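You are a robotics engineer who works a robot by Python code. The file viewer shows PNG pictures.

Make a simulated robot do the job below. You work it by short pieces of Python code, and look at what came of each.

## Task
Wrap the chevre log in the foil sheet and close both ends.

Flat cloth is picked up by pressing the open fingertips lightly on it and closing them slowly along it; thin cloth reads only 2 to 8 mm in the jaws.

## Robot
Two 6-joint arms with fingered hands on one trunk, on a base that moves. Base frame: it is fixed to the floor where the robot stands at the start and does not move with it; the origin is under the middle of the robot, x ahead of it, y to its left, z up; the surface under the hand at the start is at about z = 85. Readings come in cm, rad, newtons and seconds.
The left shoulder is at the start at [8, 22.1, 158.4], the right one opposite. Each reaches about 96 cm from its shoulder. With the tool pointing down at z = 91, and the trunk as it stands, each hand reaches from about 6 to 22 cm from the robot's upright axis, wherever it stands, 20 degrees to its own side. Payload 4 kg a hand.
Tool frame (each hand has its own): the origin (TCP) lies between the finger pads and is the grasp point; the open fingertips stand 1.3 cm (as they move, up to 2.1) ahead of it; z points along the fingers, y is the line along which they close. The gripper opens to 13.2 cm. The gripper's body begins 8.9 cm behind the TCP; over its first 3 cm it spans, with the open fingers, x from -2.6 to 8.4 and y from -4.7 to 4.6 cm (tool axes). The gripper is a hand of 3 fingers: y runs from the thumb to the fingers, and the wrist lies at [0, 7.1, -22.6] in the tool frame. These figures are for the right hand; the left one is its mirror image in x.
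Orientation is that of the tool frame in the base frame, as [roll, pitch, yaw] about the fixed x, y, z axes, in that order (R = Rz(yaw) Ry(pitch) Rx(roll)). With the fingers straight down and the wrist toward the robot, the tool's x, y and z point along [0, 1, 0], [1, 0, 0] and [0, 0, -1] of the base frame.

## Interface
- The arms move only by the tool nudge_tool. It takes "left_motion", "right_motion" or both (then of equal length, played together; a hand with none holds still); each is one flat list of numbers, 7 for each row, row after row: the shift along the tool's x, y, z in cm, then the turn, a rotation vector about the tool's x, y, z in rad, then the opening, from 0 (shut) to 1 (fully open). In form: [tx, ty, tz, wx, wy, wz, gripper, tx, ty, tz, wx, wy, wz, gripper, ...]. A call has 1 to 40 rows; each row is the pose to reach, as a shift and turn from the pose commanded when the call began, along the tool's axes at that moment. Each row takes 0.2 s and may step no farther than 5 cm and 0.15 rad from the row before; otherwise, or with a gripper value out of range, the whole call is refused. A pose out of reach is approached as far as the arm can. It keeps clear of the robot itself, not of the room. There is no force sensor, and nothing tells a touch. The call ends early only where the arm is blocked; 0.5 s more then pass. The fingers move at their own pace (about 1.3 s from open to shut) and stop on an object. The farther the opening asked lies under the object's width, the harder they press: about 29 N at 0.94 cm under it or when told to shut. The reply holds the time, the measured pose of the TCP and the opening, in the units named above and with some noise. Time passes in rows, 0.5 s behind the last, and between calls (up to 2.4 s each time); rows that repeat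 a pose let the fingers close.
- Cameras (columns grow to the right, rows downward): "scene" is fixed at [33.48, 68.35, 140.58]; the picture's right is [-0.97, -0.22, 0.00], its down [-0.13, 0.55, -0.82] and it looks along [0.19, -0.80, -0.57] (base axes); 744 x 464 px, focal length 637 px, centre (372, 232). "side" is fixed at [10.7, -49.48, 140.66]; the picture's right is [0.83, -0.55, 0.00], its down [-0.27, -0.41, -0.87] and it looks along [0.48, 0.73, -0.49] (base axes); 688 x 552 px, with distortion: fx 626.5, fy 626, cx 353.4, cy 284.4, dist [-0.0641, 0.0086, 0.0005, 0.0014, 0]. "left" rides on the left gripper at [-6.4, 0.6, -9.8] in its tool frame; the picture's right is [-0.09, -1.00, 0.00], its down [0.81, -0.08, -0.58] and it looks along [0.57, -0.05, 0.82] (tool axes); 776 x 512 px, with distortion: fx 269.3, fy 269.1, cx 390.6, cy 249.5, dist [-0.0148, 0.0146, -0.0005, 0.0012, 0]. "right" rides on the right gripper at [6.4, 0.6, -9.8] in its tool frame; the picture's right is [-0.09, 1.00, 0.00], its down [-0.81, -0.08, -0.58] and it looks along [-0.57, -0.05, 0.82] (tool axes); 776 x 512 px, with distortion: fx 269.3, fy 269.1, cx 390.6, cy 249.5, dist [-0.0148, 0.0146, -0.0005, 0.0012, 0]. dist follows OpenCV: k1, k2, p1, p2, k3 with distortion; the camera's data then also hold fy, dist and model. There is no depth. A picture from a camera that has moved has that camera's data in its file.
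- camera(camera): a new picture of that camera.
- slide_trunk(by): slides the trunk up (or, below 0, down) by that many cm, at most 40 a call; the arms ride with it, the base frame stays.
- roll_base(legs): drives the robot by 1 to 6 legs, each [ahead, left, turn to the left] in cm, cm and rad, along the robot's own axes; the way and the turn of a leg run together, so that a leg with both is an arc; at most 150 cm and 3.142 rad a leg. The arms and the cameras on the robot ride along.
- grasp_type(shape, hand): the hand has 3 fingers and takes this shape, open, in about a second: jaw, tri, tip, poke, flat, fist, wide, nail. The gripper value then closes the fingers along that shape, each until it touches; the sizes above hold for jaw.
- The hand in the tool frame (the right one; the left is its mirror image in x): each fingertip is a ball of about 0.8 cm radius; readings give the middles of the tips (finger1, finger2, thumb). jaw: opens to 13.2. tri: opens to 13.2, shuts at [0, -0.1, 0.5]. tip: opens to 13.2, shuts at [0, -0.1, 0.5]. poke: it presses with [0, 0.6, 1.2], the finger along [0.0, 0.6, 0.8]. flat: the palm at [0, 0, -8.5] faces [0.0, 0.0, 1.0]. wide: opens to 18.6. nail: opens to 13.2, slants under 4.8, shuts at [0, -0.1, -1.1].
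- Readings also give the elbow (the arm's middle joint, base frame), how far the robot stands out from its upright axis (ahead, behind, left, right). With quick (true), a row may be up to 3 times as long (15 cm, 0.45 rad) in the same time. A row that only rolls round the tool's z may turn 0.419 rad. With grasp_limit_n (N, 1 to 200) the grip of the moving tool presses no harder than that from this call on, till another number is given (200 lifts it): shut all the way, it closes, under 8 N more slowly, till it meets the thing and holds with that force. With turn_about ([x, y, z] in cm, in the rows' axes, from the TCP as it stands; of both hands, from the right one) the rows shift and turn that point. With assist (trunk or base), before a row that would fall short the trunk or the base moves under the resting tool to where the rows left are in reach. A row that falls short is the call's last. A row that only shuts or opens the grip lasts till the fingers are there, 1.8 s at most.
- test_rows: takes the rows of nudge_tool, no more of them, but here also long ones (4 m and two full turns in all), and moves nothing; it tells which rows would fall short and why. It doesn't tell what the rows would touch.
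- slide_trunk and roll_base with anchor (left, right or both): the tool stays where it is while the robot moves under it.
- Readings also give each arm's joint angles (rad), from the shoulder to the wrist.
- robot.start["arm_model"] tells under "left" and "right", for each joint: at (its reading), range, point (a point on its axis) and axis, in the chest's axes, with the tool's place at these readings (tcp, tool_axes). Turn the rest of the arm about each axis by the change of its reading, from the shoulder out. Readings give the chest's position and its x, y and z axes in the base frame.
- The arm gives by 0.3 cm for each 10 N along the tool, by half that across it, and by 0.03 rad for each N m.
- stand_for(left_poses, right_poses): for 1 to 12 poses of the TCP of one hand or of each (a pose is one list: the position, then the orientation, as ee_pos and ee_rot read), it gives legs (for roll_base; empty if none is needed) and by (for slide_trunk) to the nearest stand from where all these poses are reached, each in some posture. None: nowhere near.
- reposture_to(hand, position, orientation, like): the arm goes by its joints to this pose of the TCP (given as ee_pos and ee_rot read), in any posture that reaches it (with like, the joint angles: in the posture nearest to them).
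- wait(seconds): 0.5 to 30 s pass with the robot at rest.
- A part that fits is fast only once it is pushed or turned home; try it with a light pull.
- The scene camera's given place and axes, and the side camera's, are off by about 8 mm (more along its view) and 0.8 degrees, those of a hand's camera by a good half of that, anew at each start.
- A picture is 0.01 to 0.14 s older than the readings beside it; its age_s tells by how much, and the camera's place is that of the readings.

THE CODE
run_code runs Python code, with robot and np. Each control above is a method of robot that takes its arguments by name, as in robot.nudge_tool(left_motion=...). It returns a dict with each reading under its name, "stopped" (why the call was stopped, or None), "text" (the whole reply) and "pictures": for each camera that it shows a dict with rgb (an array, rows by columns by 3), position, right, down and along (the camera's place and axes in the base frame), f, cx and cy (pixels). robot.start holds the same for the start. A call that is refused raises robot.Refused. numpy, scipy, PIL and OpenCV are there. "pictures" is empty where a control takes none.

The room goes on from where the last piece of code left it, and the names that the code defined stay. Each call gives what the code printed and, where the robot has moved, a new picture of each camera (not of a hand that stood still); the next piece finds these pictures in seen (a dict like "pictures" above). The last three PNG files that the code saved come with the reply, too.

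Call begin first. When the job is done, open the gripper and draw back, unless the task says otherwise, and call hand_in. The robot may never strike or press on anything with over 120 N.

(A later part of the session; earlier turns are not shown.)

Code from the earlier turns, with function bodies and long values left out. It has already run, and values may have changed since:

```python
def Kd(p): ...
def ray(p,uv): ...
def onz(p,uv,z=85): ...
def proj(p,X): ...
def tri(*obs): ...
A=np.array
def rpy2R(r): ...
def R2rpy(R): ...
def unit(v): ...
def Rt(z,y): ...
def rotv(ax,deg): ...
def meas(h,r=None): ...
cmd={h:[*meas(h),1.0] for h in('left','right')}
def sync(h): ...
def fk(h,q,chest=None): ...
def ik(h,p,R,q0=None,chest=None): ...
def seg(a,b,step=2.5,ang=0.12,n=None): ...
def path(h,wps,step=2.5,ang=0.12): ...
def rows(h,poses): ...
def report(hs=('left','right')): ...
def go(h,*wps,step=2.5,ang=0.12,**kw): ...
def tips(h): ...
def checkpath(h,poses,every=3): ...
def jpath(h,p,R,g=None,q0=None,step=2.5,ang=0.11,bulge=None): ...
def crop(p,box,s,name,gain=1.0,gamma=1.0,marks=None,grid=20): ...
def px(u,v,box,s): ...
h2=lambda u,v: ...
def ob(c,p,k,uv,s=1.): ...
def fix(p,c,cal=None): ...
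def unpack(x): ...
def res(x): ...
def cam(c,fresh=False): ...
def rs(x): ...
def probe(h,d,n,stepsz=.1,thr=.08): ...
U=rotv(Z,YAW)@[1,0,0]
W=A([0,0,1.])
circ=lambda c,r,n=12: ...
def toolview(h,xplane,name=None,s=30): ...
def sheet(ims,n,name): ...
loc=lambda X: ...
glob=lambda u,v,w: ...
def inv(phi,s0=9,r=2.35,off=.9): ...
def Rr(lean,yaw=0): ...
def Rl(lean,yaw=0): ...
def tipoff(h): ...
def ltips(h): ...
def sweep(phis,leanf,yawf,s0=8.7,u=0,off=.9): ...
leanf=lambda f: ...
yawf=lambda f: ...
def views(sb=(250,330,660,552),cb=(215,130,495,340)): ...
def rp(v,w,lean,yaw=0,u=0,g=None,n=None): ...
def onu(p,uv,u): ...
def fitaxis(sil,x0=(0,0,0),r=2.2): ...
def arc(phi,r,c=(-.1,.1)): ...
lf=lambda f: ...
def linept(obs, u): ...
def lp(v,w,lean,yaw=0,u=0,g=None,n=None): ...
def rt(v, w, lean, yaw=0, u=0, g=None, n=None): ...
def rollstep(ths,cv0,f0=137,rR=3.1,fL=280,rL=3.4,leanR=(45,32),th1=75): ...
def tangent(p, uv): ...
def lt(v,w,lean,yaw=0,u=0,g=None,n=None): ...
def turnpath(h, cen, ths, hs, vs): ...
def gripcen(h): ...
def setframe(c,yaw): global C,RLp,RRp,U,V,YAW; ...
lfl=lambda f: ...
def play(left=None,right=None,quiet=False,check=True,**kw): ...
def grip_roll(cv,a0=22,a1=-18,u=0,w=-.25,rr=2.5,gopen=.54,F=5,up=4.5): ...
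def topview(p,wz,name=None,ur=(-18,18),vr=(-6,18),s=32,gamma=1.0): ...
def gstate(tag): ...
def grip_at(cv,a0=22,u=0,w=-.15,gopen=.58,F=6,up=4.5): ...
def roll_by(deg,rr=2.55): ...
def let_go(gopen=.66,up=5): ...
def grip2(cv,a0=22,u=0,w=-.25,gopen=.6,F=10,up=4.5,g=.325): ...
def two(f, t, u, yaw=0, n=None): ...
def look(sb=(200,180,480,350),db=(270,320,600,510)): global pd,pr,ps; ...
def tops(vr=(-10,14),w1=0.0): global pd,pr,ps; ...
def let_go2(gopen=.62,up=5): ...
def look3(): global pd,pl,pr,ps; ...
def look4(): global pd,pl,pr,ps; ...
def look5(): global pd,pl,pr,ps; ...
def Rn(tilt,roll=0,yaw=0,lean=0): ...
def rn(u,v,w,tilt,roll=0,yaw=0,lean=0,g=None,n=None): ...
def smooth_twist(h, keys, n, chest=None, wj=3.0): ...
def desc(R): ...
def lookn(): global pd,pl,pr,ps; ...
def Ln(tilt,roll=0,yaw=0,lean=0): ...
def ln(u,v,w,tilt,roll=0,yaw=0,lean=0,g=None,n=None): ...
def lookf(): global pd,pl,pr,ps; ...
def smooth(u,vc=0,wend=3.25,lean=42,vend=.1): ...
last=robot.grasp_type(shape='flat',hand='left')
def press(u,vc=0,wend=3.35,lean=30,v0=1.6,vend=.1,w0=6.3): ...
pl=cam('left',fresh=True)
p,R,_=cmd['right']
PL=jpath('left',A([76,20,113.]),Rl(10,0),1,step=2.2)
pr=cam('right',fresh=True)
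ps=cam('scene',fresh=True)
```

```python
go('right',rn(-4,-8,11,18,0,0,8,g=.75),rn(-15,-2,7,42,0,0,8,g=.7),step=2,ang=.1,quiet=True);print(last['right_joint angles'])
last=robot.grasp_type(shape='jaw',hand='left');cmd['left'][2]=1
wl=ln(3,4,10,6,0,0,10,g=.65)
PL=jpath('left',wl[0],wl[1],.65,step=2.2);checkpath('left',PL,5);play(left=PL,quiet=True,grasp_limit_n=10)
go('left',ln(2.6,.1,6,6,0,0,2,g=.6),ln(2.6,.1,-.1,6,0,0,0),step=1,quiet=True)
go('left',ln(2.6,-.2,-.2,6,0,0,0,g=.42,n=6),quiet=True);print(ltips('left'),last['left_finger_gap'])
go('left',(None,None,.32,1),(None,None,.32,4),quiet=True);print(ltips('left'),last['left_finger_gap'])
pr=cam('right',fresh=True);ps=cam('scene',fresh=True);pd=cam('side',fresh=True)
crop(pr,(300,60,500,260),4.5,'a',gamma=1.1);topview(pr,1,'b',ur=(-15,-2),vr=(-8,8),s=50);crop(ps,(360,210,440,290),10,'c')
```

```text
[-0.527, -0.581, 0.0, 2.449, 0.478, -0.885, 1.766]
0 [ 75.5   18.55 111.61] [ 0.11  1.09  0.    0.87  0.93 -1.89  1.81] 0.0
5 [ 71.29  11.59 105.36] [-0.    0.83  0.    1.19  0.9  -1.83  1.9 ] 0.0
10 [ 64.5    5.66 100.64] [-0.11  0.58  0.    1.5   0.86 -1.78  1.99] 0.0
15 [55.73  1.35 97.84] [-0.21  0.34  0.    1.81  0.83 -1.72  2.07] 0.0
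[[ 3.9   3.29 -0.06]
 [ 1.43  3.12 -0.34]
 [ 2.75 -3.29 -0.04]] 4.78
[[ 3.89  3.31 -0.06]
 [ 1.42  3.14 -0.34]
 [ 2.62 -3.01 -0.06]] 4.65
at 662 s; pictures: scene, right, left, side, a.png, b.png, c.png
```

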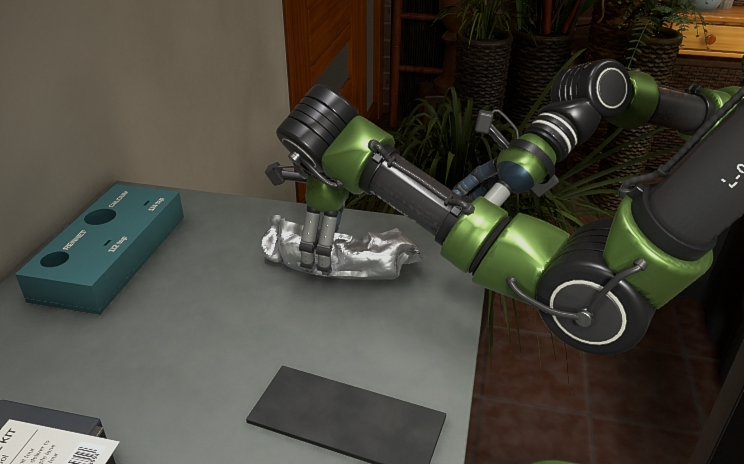

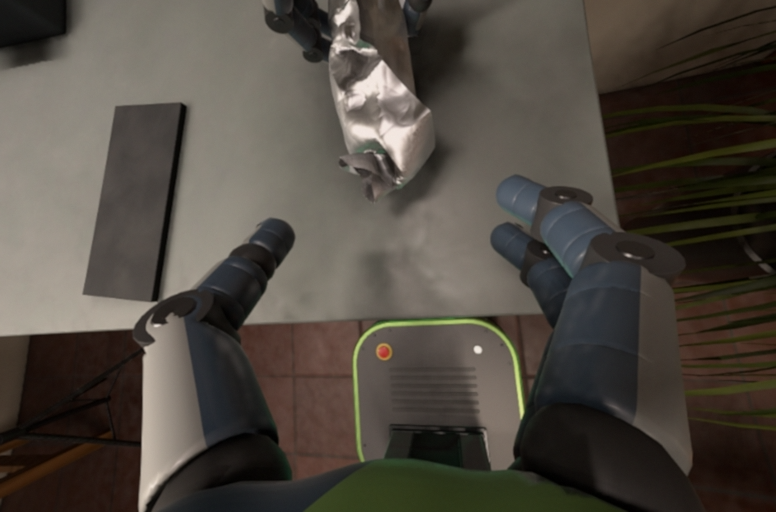

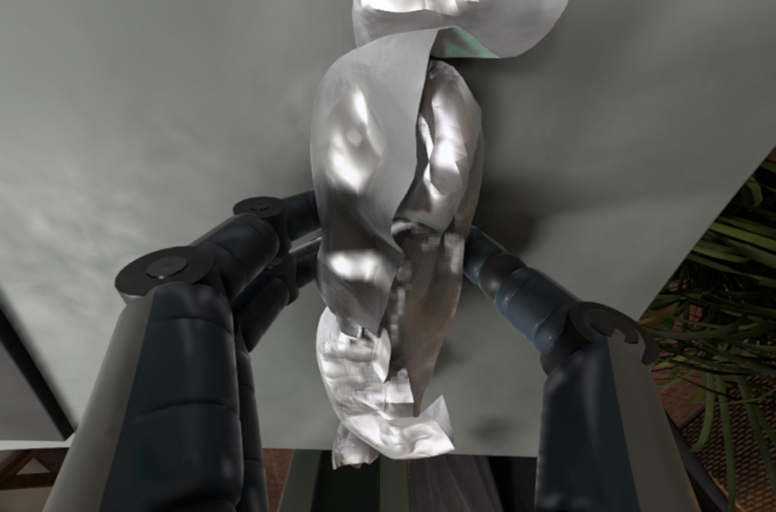

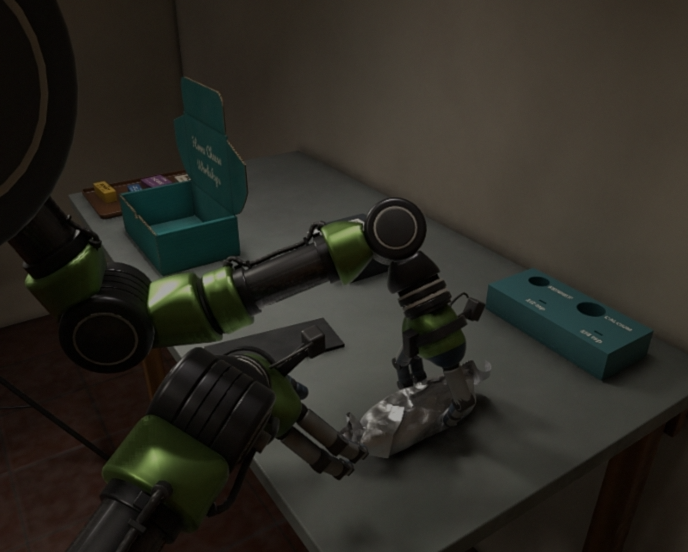

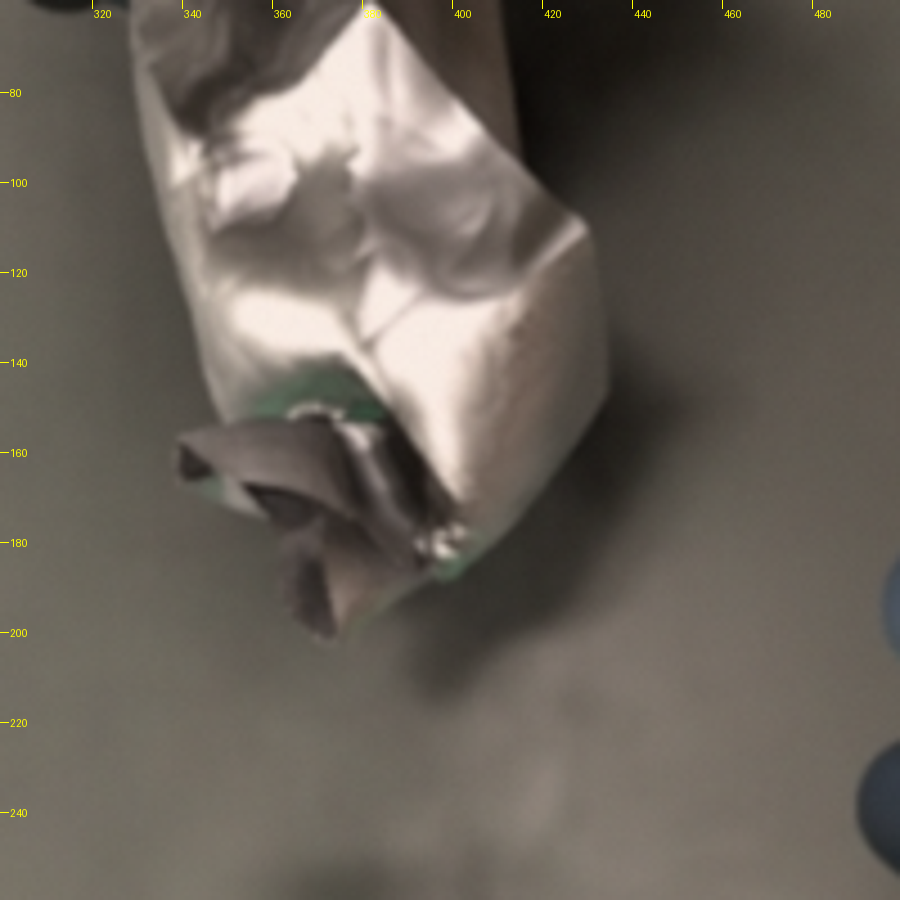

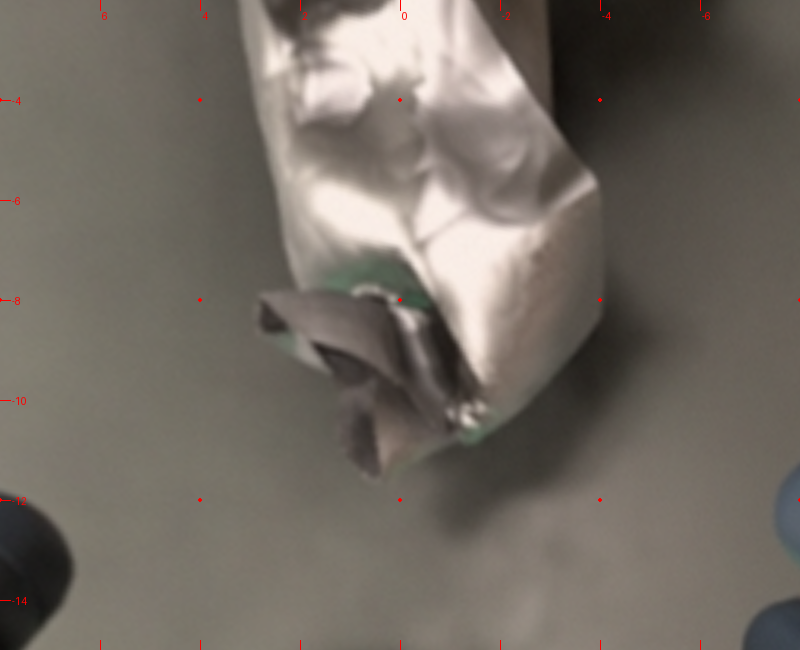

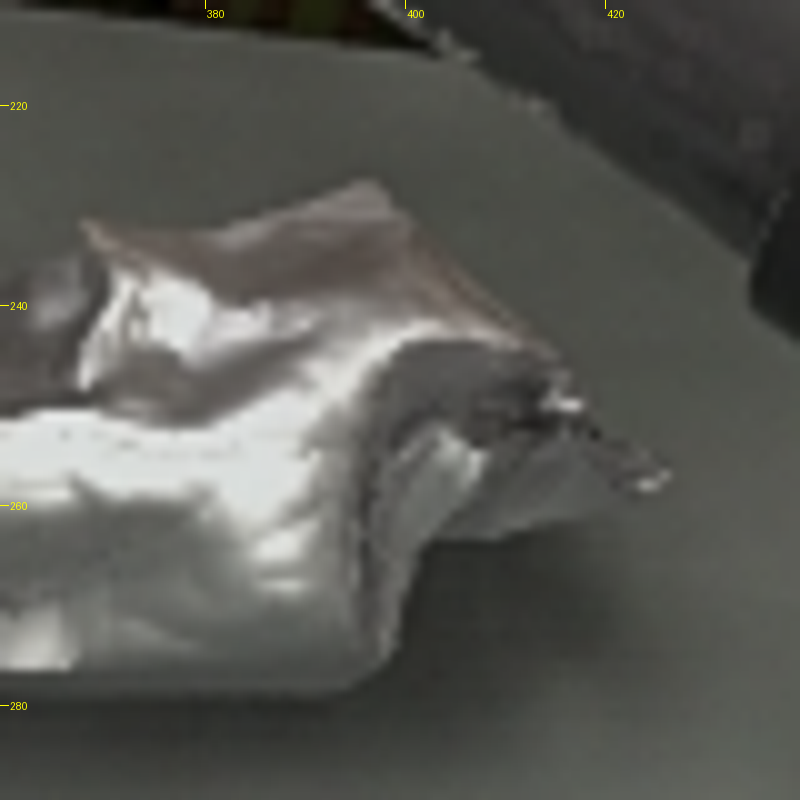

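```python
for n,a,b in [('tip1',(339,160),(404.5,254)),('tip2',(372,201),(425.5,257)),('flap peak',(429,110),(396,228.5)),('knee',(398,181),(415,248))]:
    X,r=tri((pr,a),(ps,b));print(n,loc(X),r)
P=path('right',[rn(-14.3,-.6,5.3,45,0,0,10,g=.6),rn(-10.7,-.6,1.5,45,0,0,10)],.9,.06);checkpath('right',P,4)
play(right=P,quiet=True,grasp_limit_n=7);print(ltips('right'))
pr=cam('right',fresh=True);crop(pr,(270,90,530,330),3.4,'a',gamma=1.1)
```

```text
tip1 [-9.23  2.03  3.08] [0.03, 0.03]
tip2 [-11.84   0.36   1.81] [0.08, 0.08]
flap peak [-6.99 -3.87  3.  ] [0.05, 0.05]
knee [-10.37  -1.46   1.65] [0.21, 0.21]
0 [37.7  -4.31 94.16] [-0.51 -0.57  0.    2.42  0.51 -0.86  1.72] 0.0
4 [39.35 -3.38 91.75] [-0.51 -0.54  0.    2.31  0.57 -0.75  1.65] 0.0
8 [41.75 -3.38 89.21] [-0.46 -0.48  0.    2.2   0.66 -0.75  1.54] 0.0
[[ -9.58  -5.07   1.25]
 [-11.36  -4.77  -0.42]
 [-10.55   4.58   2.18]]
at 668 s; pictures: scene, right, side, a.png
```

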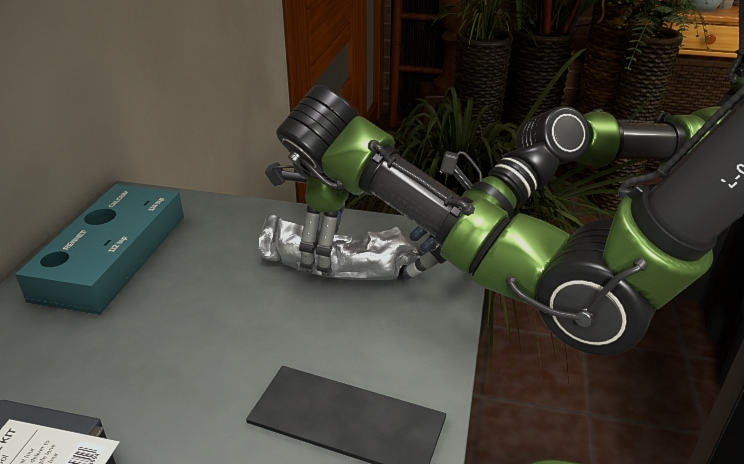

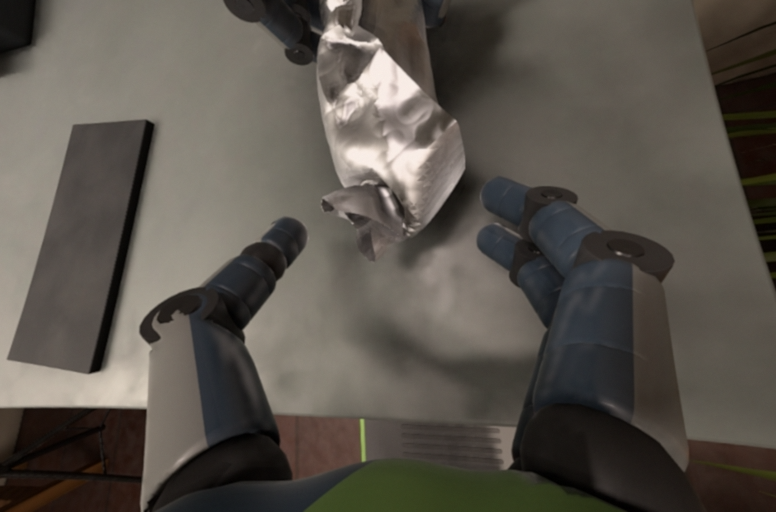

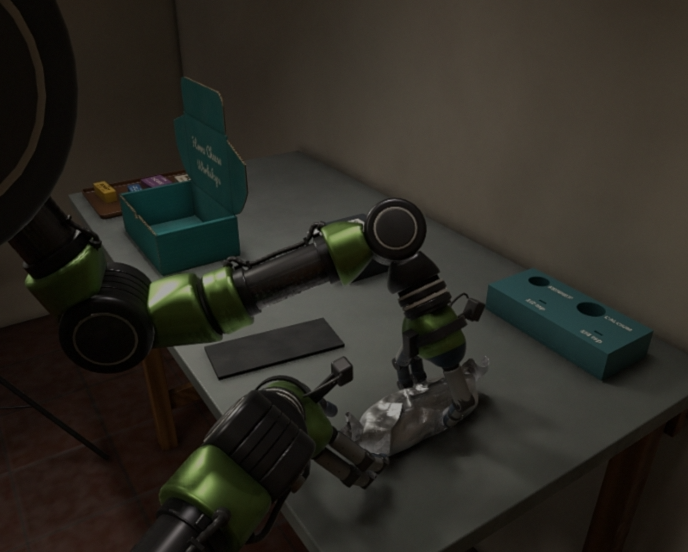

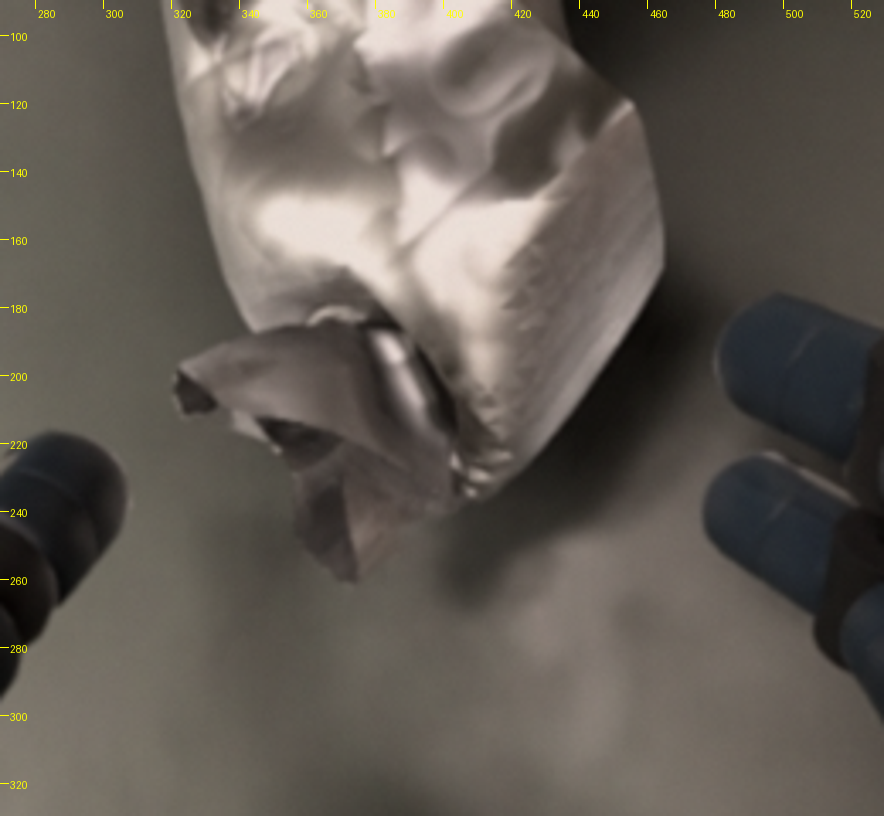

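```python
go('right',rn(-9.9,-.6,1.5,45,0,0,12),step=.4,quiet=True)
go('right',rn(-9.9,-.4,1.45,45,0,0,16,g=.3,n=6),rn(-9.8,-.2,1.4,45,0,0,22,g=.1,n=5),rn(-9.75,-.2,1.4,45,0,0,26,g=0,n=3),(None,None,0,4),quiet=True);print(ltips('right'),last['right_finger_gap'],last['right_joint angles'])
pr=cam('right',fresh=True);crop(pr,(270,90,530,330),3.4,'a',gamma=1.1)
keys=[]
for (u,w,tilt,roll,lean,q0) in [(-9.7,1.35,52,38,22,[-.7,-.5,0,2,1.3,.2,1.2]),(-9.6,1.3,58,85,4,[-1.0,-.35,0,1.8,1.4,1.0,1.7]),(-9.4,1.3,60,125,0,[-1.1,-.2,0,1.7,1.6,1.5,2.3])]:
    p,R,_,_=rn(u,-.2,w,tilt,roll,0,lean);q,e=ik('right',p,R,q0);print(q,e);keys.append((glob(u,-.2,w),q))
P,qs=smooth_twist('right',keys,[12,12,9])
for (p,R,g),q in list(zip(P,qs))[::3]: print(q,desc(R),fk('right',q)[2][5])
print(last['left_elbow'],fk('left',A(last['left_joint angles']))[2][5])
print(robot.test_rows(right_motion=rows('right',P))['text'])
```

```text
[[ -8.5   -0.94   1.83]
 [-10.12  -0.12   0.3 ]
 [ -9.3    0.53   1.65]] 0.0 [-0.305, -0.497, 0.0, 2.115, 1.192, -0.721, 1.185]
[-0.6  -0.54  0.    2.03  0.3   0.13  2.49] 0.0
[-0.97 -0.42  0.    1.91  1.34  0.95  1.77] 0.0
[-1.06 -0.3   0.    1.83  1.49  1.44  2.14] 0.0
[-0.35 -0.5   0.    2.13  1.12 -0.65  1.29] [41. 22. 26.] [ 26.17 -15.36 100.76]
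[-0.46 -0.51  0.    2.14  0.9  -0.44  1.62] [43. 17. 30.] [ 25.06 -13.45 101.  ]
[-0.54 -0.52  0.    2.12  0.67 -0.23  1.95] [42. 14. 37.] [ 23.83 -12.24 100.09]
[-0.6  -0.54  0.    2.07  0.45 -0.01  2.27] [38. 15. 47.] [ 22.69 -11.85  98.26]
[-0.62 -0.54  0.    2.01  0.39  0.2   2.43] [33. 17. 57.] [ 21.8  -11.94  95.9 ]
[-0.7  -0.54  0.    1.95  0.65  0.4   2.25] [29. 16. 65.] [ 20.89 -10.94  94.04]
[-0.81 -0.51  0.    1.91  0.91  0.61  2.07] [27. 13. 73.] [20.09 -8.99 93.17]
[-0.92 -0.47  0.    1.9   1.16  0.81  1.89] [29.  8. 81.] [19.63 -6.2  93.66]
[-0.99 -0.41  0.    1.9   1.35  1.01  1.81] [32.  3. 93.] [19.71 -3.46 94.91]
[-1.03 -0.38  0.    1.88  1.41  1.17  1.94] [ 32.   3. 107.] [19.79 -1.9  94.98]
[-1.06 -0.34  0.    1.85  1.46  1.33  2.06] [ 31.   2. 121.] [20.02 -0.14 95.1 ]
[21.79, 16.82, 102.71] [ 52.49   4.31 110.24]
every row is in reach
right fingertips at the last pose, as now bent (base frame): [[43.1, -3.3, 87.4], [43.8, -1.4, 88.7], [43.9, -3.0, 88.9]]
at 676 s; pictures: scene, right, side, a.png
```

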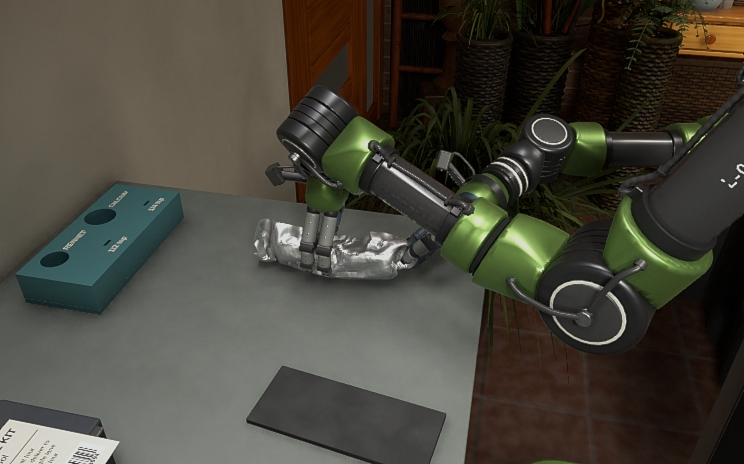

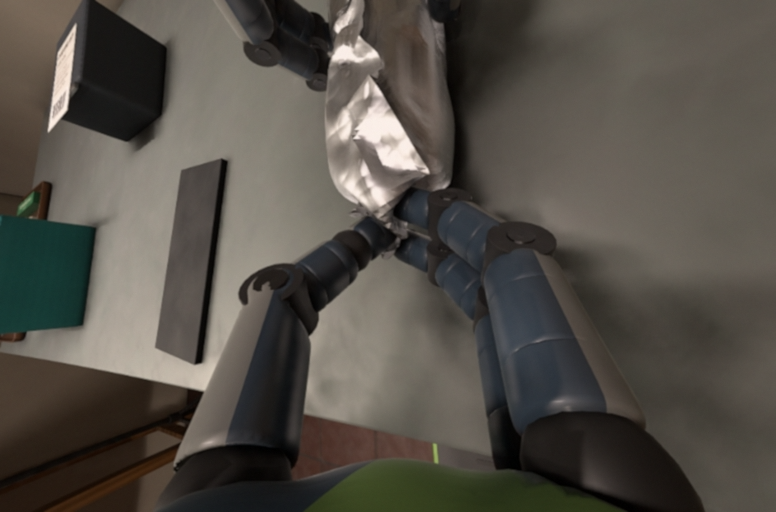

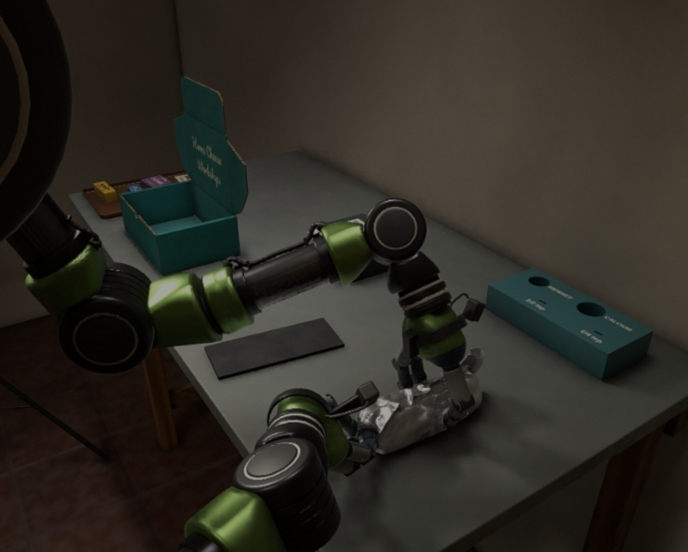

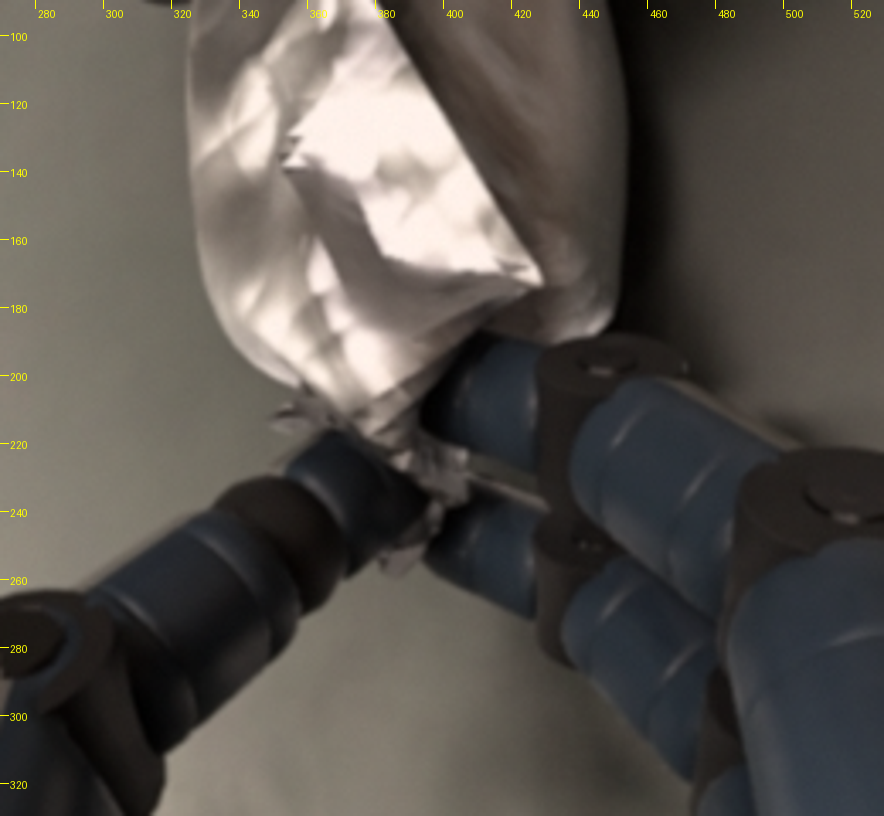

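```python
keys[0]=(glob(-9.5,-.2,1.35),A([-.6,-.54,0,2.0,1.22,.1,1.52]))
keys[1]=(glob(-9.3,-.2,1.3),keys[1][1]);keys[2]=(glob(-9.1,-.2,1.3),keys[2][1])
P,qs=smooth_twist('right',keys,[12,12,9])
for (p,R,g),q in list(zip(P,qs))[::4]: print(q,desc(R),fk('right',q)[2][5])
t=robot.test_rows(right_motion=rows('right',P))['text'];print(t)
if 'every row' in t and min(desc(R)[0] for p,R,g in P)>25:
    play(right=P,quiet=True,check=False);print(ltips('right'),last['right_finger_gap'],last['right_joint angles'],ltips('left'),last['left_finger_gap'])
    lookn()
```

```text
[-0.33 -0.5   0.    2.11  1.19 -0.65  1.21] [39. 23. 27.] [ 26.06 -15.71 100.19]
[-0.44 -0.53  0.    2.1   1.2  -0.38  1.32] [39. 19. 34.] [ 24.49 -14.07  99.35]
[-0.56 -0.53  0.    2.08  1.21 -0.11  1.44] [38. 15. 42.] [ 23.16 -12.38  98.41]
[-0.67 -0.53  0.    2.04  1.23  0.17  1.54] [36. 13. 52.] [ 22.01 -10.58  97.37]
[-0.79 -0.5   0.    2.    1.27  0.45  1.63] [35. 10. 64.] [21.03 -8.48 96.35]
[-0.9  -0.46  0.    1.95  1.31  0.74  1.71] [33.  6. 77.] [20.31 -6.   95.44]
[-0.99 -0.41  0.    1.9   1.35  1.01  1.81] [32.  3. 93.] [20.   -3.31 94.88]
[-1.03 -0.36  0.    1.87  1.42  1.22  1.98] [ 31.   2. 112.] [20.16 -1.18 94.99]
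[-1.06 -0.29  0.    1.83  1.49  1.44  2.14] [ 30.   0. 129.] [20.6   1.33 95.21]
every row is in reach
right fingertips at the last pose, as now bent (base frame): [[43.4, -3.3, 87.4], [44.1, -1.4, 88.7], [44.2, -3.0, 88.9]]
[[-9.47 -0.68  0.18]
 [-8.69  1.21  1.38]
 [-8.63 -0.47  1.64]] 0.0 [-1.068, -0.297, 0.0, 1.826, 1.487, 1.449, 2.147] [[ 3.79  2.99 -0.13]
 [ 1.38  2.95 -0.52]
 [ 2.59 -3.16 -0.17]] 4.63
at 683 s; pictures: scene, right, side, a.png, b.png, c.png
```

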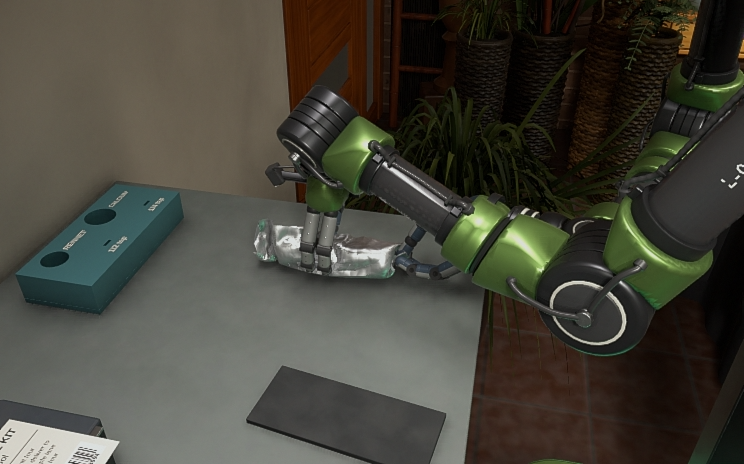

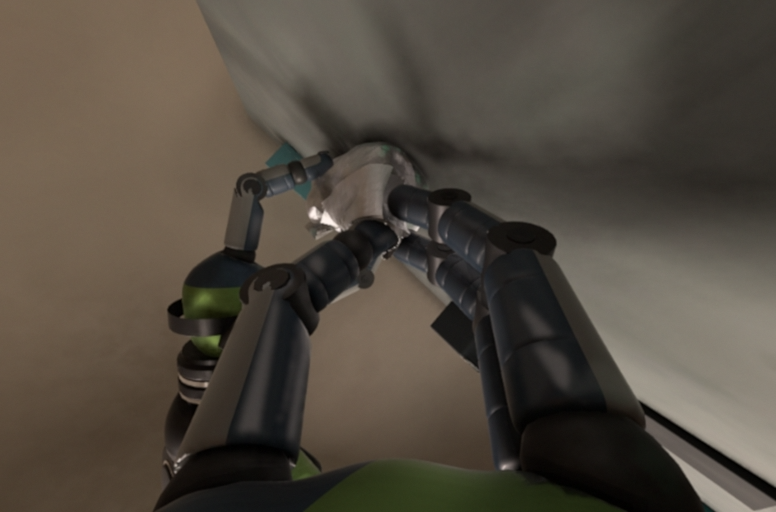

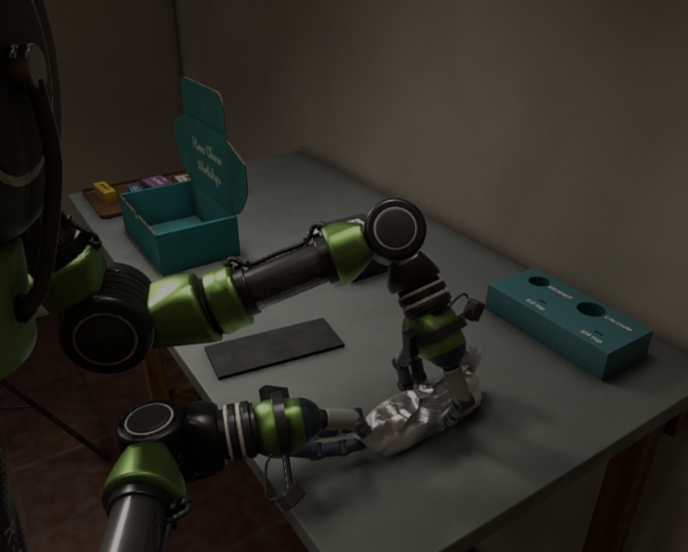

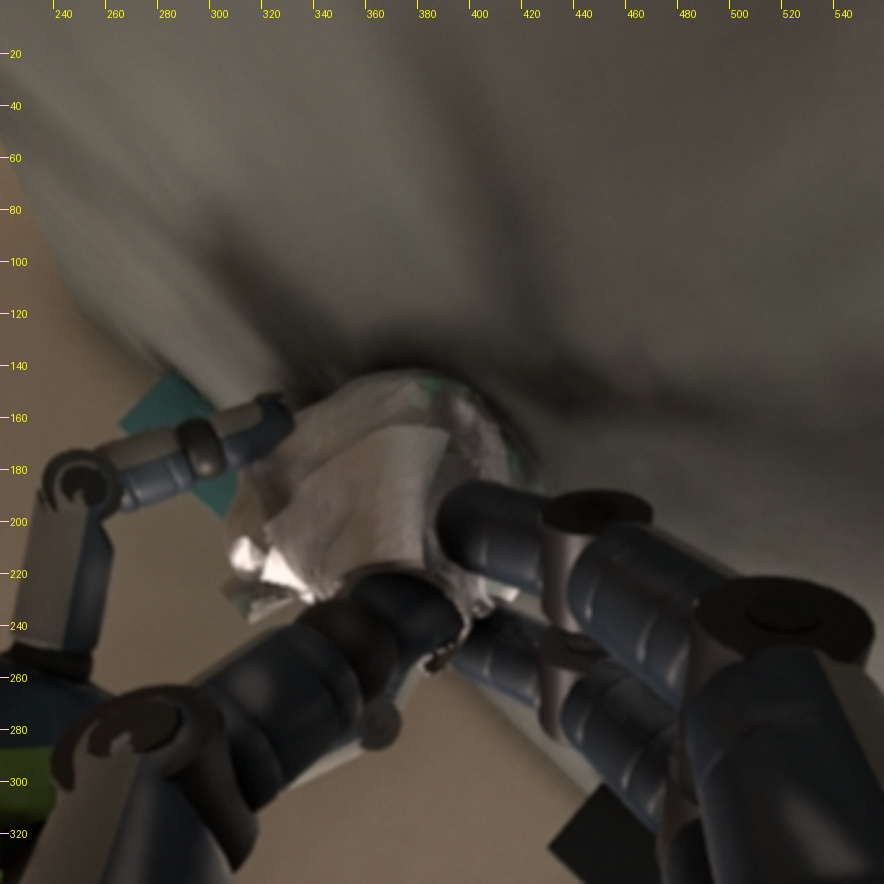

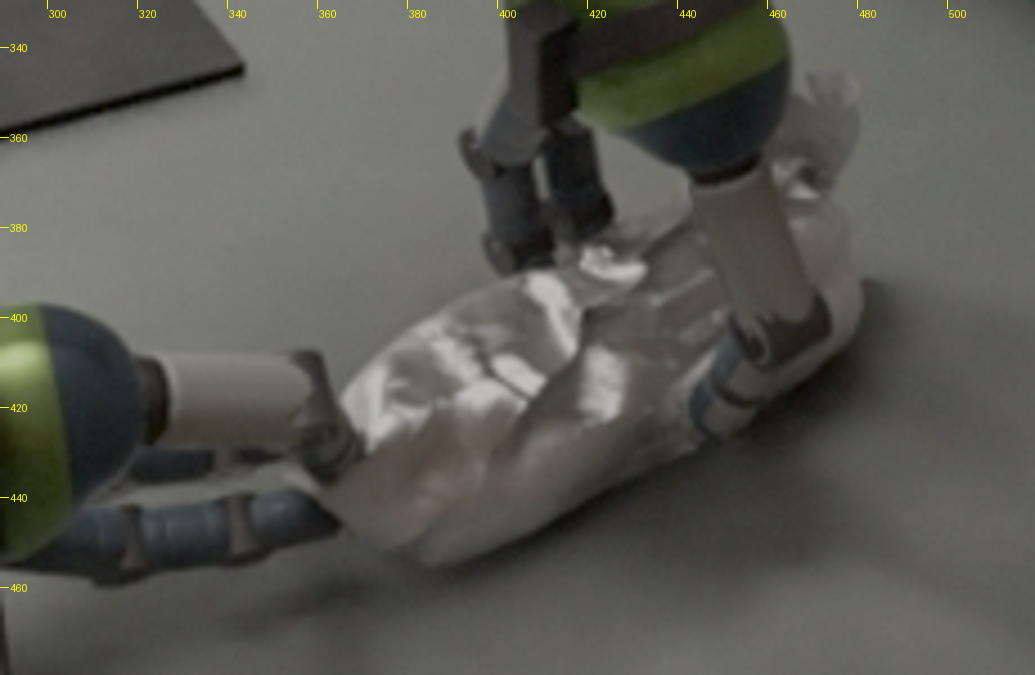

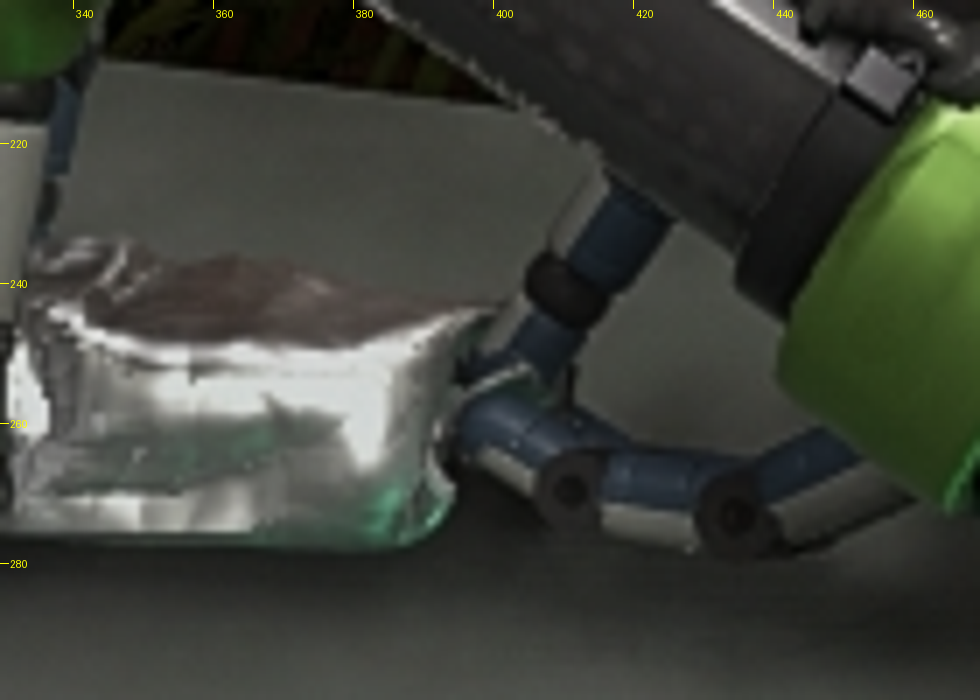

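```python
go('right',(cmd['right'][0]+.3*W,None,.25,3),(None,None,.25,2),quiet=True)
go('right',(cmd['right'][0]-5*unit(cmd['right'][1][:,2]+.3*U),None,.4),step=.8,quiet=True)
pr=cam('right',fresh=True);crop(pr,(290,100,460,270),5.5,'a',gamma=.8)
keys=[(glob(-14,-1,4.6),A([-1,-.4,0,1.9,1.34,.95,1.77])),(glob(-13.5,-2,5.5),A([-.6,-.54,0,2.0,1.1,.1,1.55])),(glob(-13,-2,6.5),A([-.4,-.5,0,2.2,.8,-.7,1.55]))]
P,qs=smooth_twist('right',keys,[8,11,10])
for (p,R,g),q in list(zip(P,qs))[::4]: print(q,desc(R),fk('right',q)[2][5])
t=robot.test_rows(right_motion=rows('right',P))['text'];print(t)
if 'every row' in t:
    play(right=P,quiet=True,check=False)
    go('right',rn(-13,-1,5.5,42,0,0,6,g=.7),step=1,quiet=True);print(last['right_joint angles'])
    pr=cam('right',fresh=True);crop(pr,(300,50,480,240),5,'b',gamma=1);ps=cam('scene',fresh=True);crop(ps,(235,195,445,305),6,'c',gamma=1.1)
```

```text
[-1.22 -0.39  0.    1.96  1.47  1.52  2.05] [ 30.   2. 124.] [15.67 -0.02 97.3 ]
[-1.16 -0.51  0.    2.04  1.4   1.2   1.89] [ 31.   8. 102.] [15.31 -4.55 97.46]
[-1.05 -0.59  0.    2.1   1.32  0.87  1.75] [32. 10. 81.] [15.64 -7.99 98.03]
[-0.91 -0.64  0.    2.14  1.23  0.56  1.67] [32. 12. 66.] [ 16.5  -10.57  98.83]
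[-0.76 -0.67  0.    2.19  1.14  0.25  1.59] [33. 13. 52.] [ 17.53 -12.58 100.07]
[-0.61 -0.67  0.    2.24  1.04 -0.06  1.55] [35. 14. 41.] [ 18.84 -14.15 101.8 ]
[-0.49 -0.65  0.    2.3   0.92 -0.38  1.55] [38. 15. 31.] [ 20.56 -15.21 104.15]
[-0.4  -0.6   0.    2.36  0.8  -0.7   1.55] [42. 16. 20.] [ 22.61 -15.64 106.95]
every row is in reach
right fingertips at the last pose, as now bent (base frame): [[40.7, -8.0, 93.4], [39.0, -7.3, 91.8], [40.2, -1.2, 95.0]]
[-0.543, -0.501, 0.0, 2.372, 0.428, -0.902, 1.789]
at 696 s; pictures: scene, right, side, a.png, b.png, c.png
```

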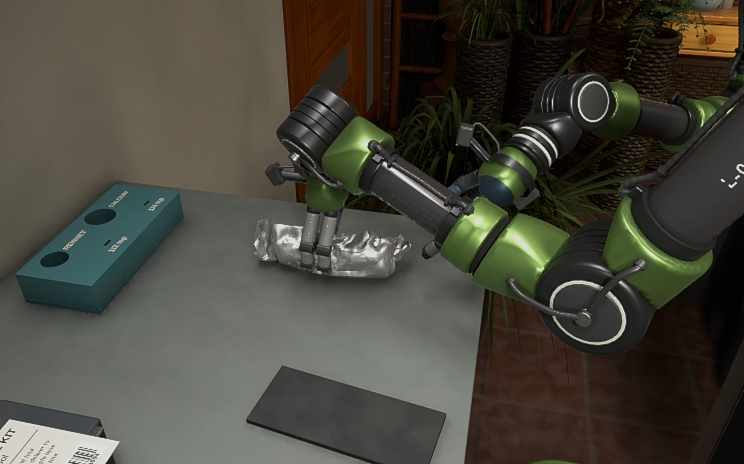

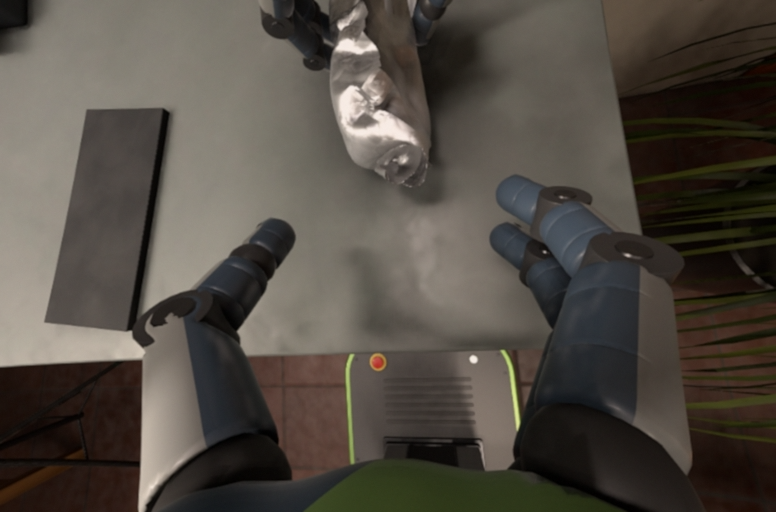

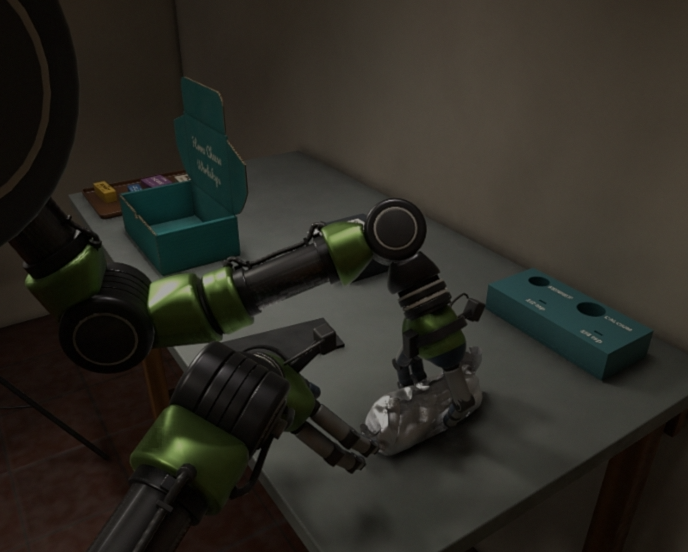

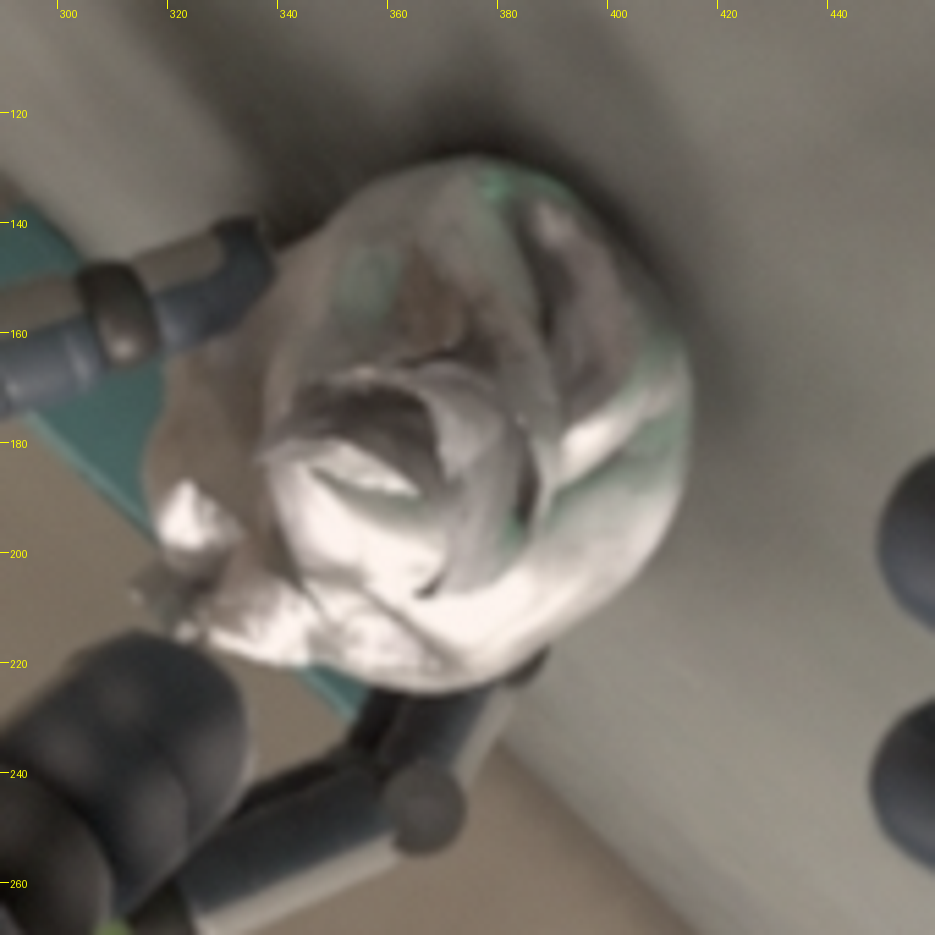

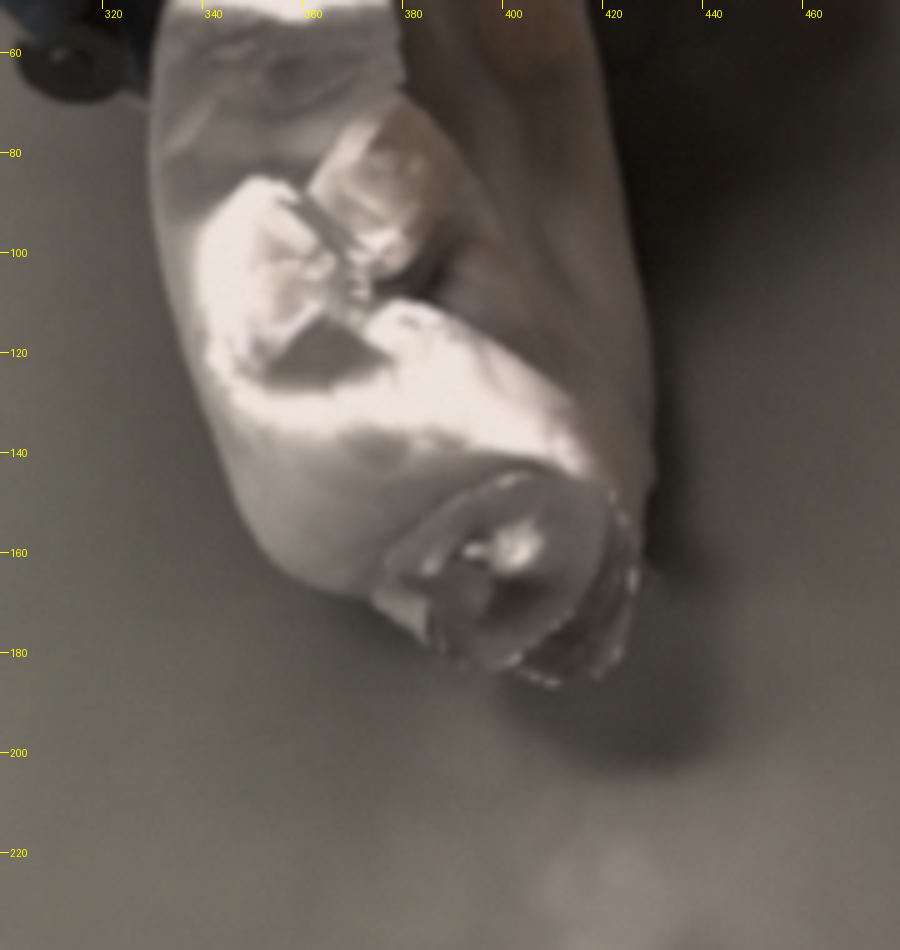

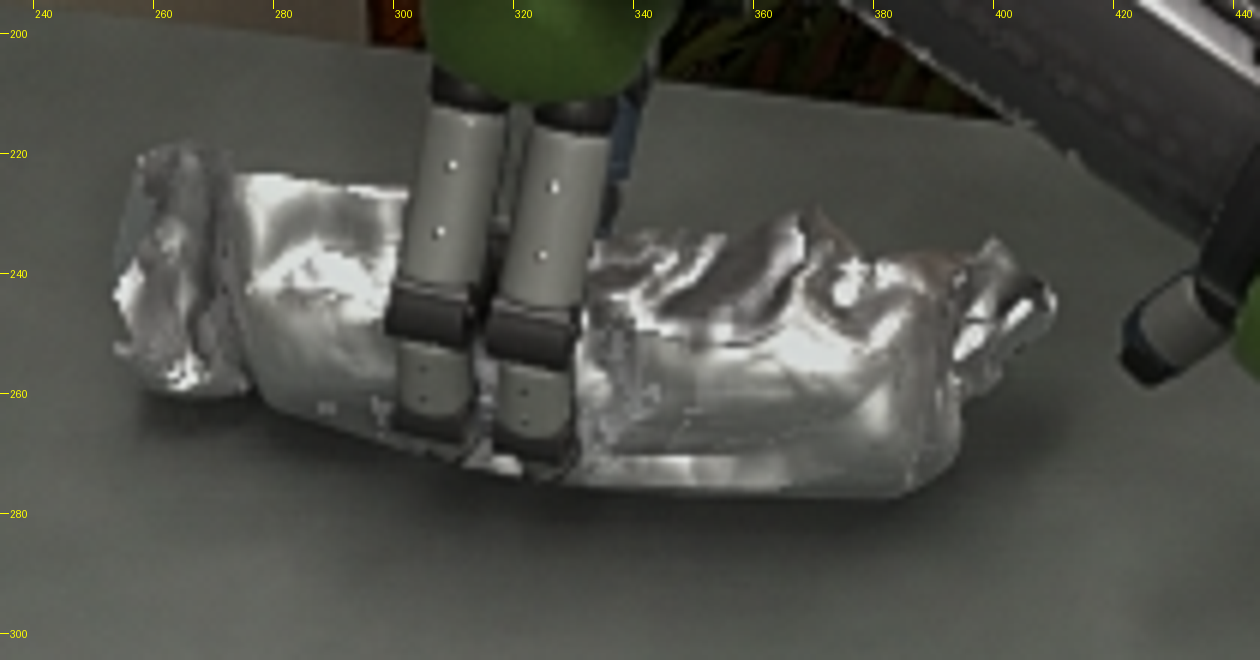

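```python
go('left',(cmd['left'][0]+.3*W,None,.58,4),(None,None,None,2),quiet=True)
go('left',ln(3,.3,7.5,6,0,0,2,g=.7),ln(10,1.5,8.5,0,0,0,6,g=.85),step=1.1,quiet=True)
pl=cam('left',fresh=True);ps=cam('scene',fresh=True);pd=cam('side',fresh=True)
go('left',ln(14,5,6.5,-8,0,0,25,g=.85),step=1.1,ang=.08,quiet=True)
pl2=cam('left',fresh=True)
crop(pl,(300,130,500,400),3.8,'a',gamma=1.1);crop(pl2,(300,130,540,400),3.8,'b',gamma=1);crop(pd,(340,325,520,475),6,'c',gamma=.65)
```

```text
at 705 s; pictures: scene, left, side, a.png, b.png, c.png
```

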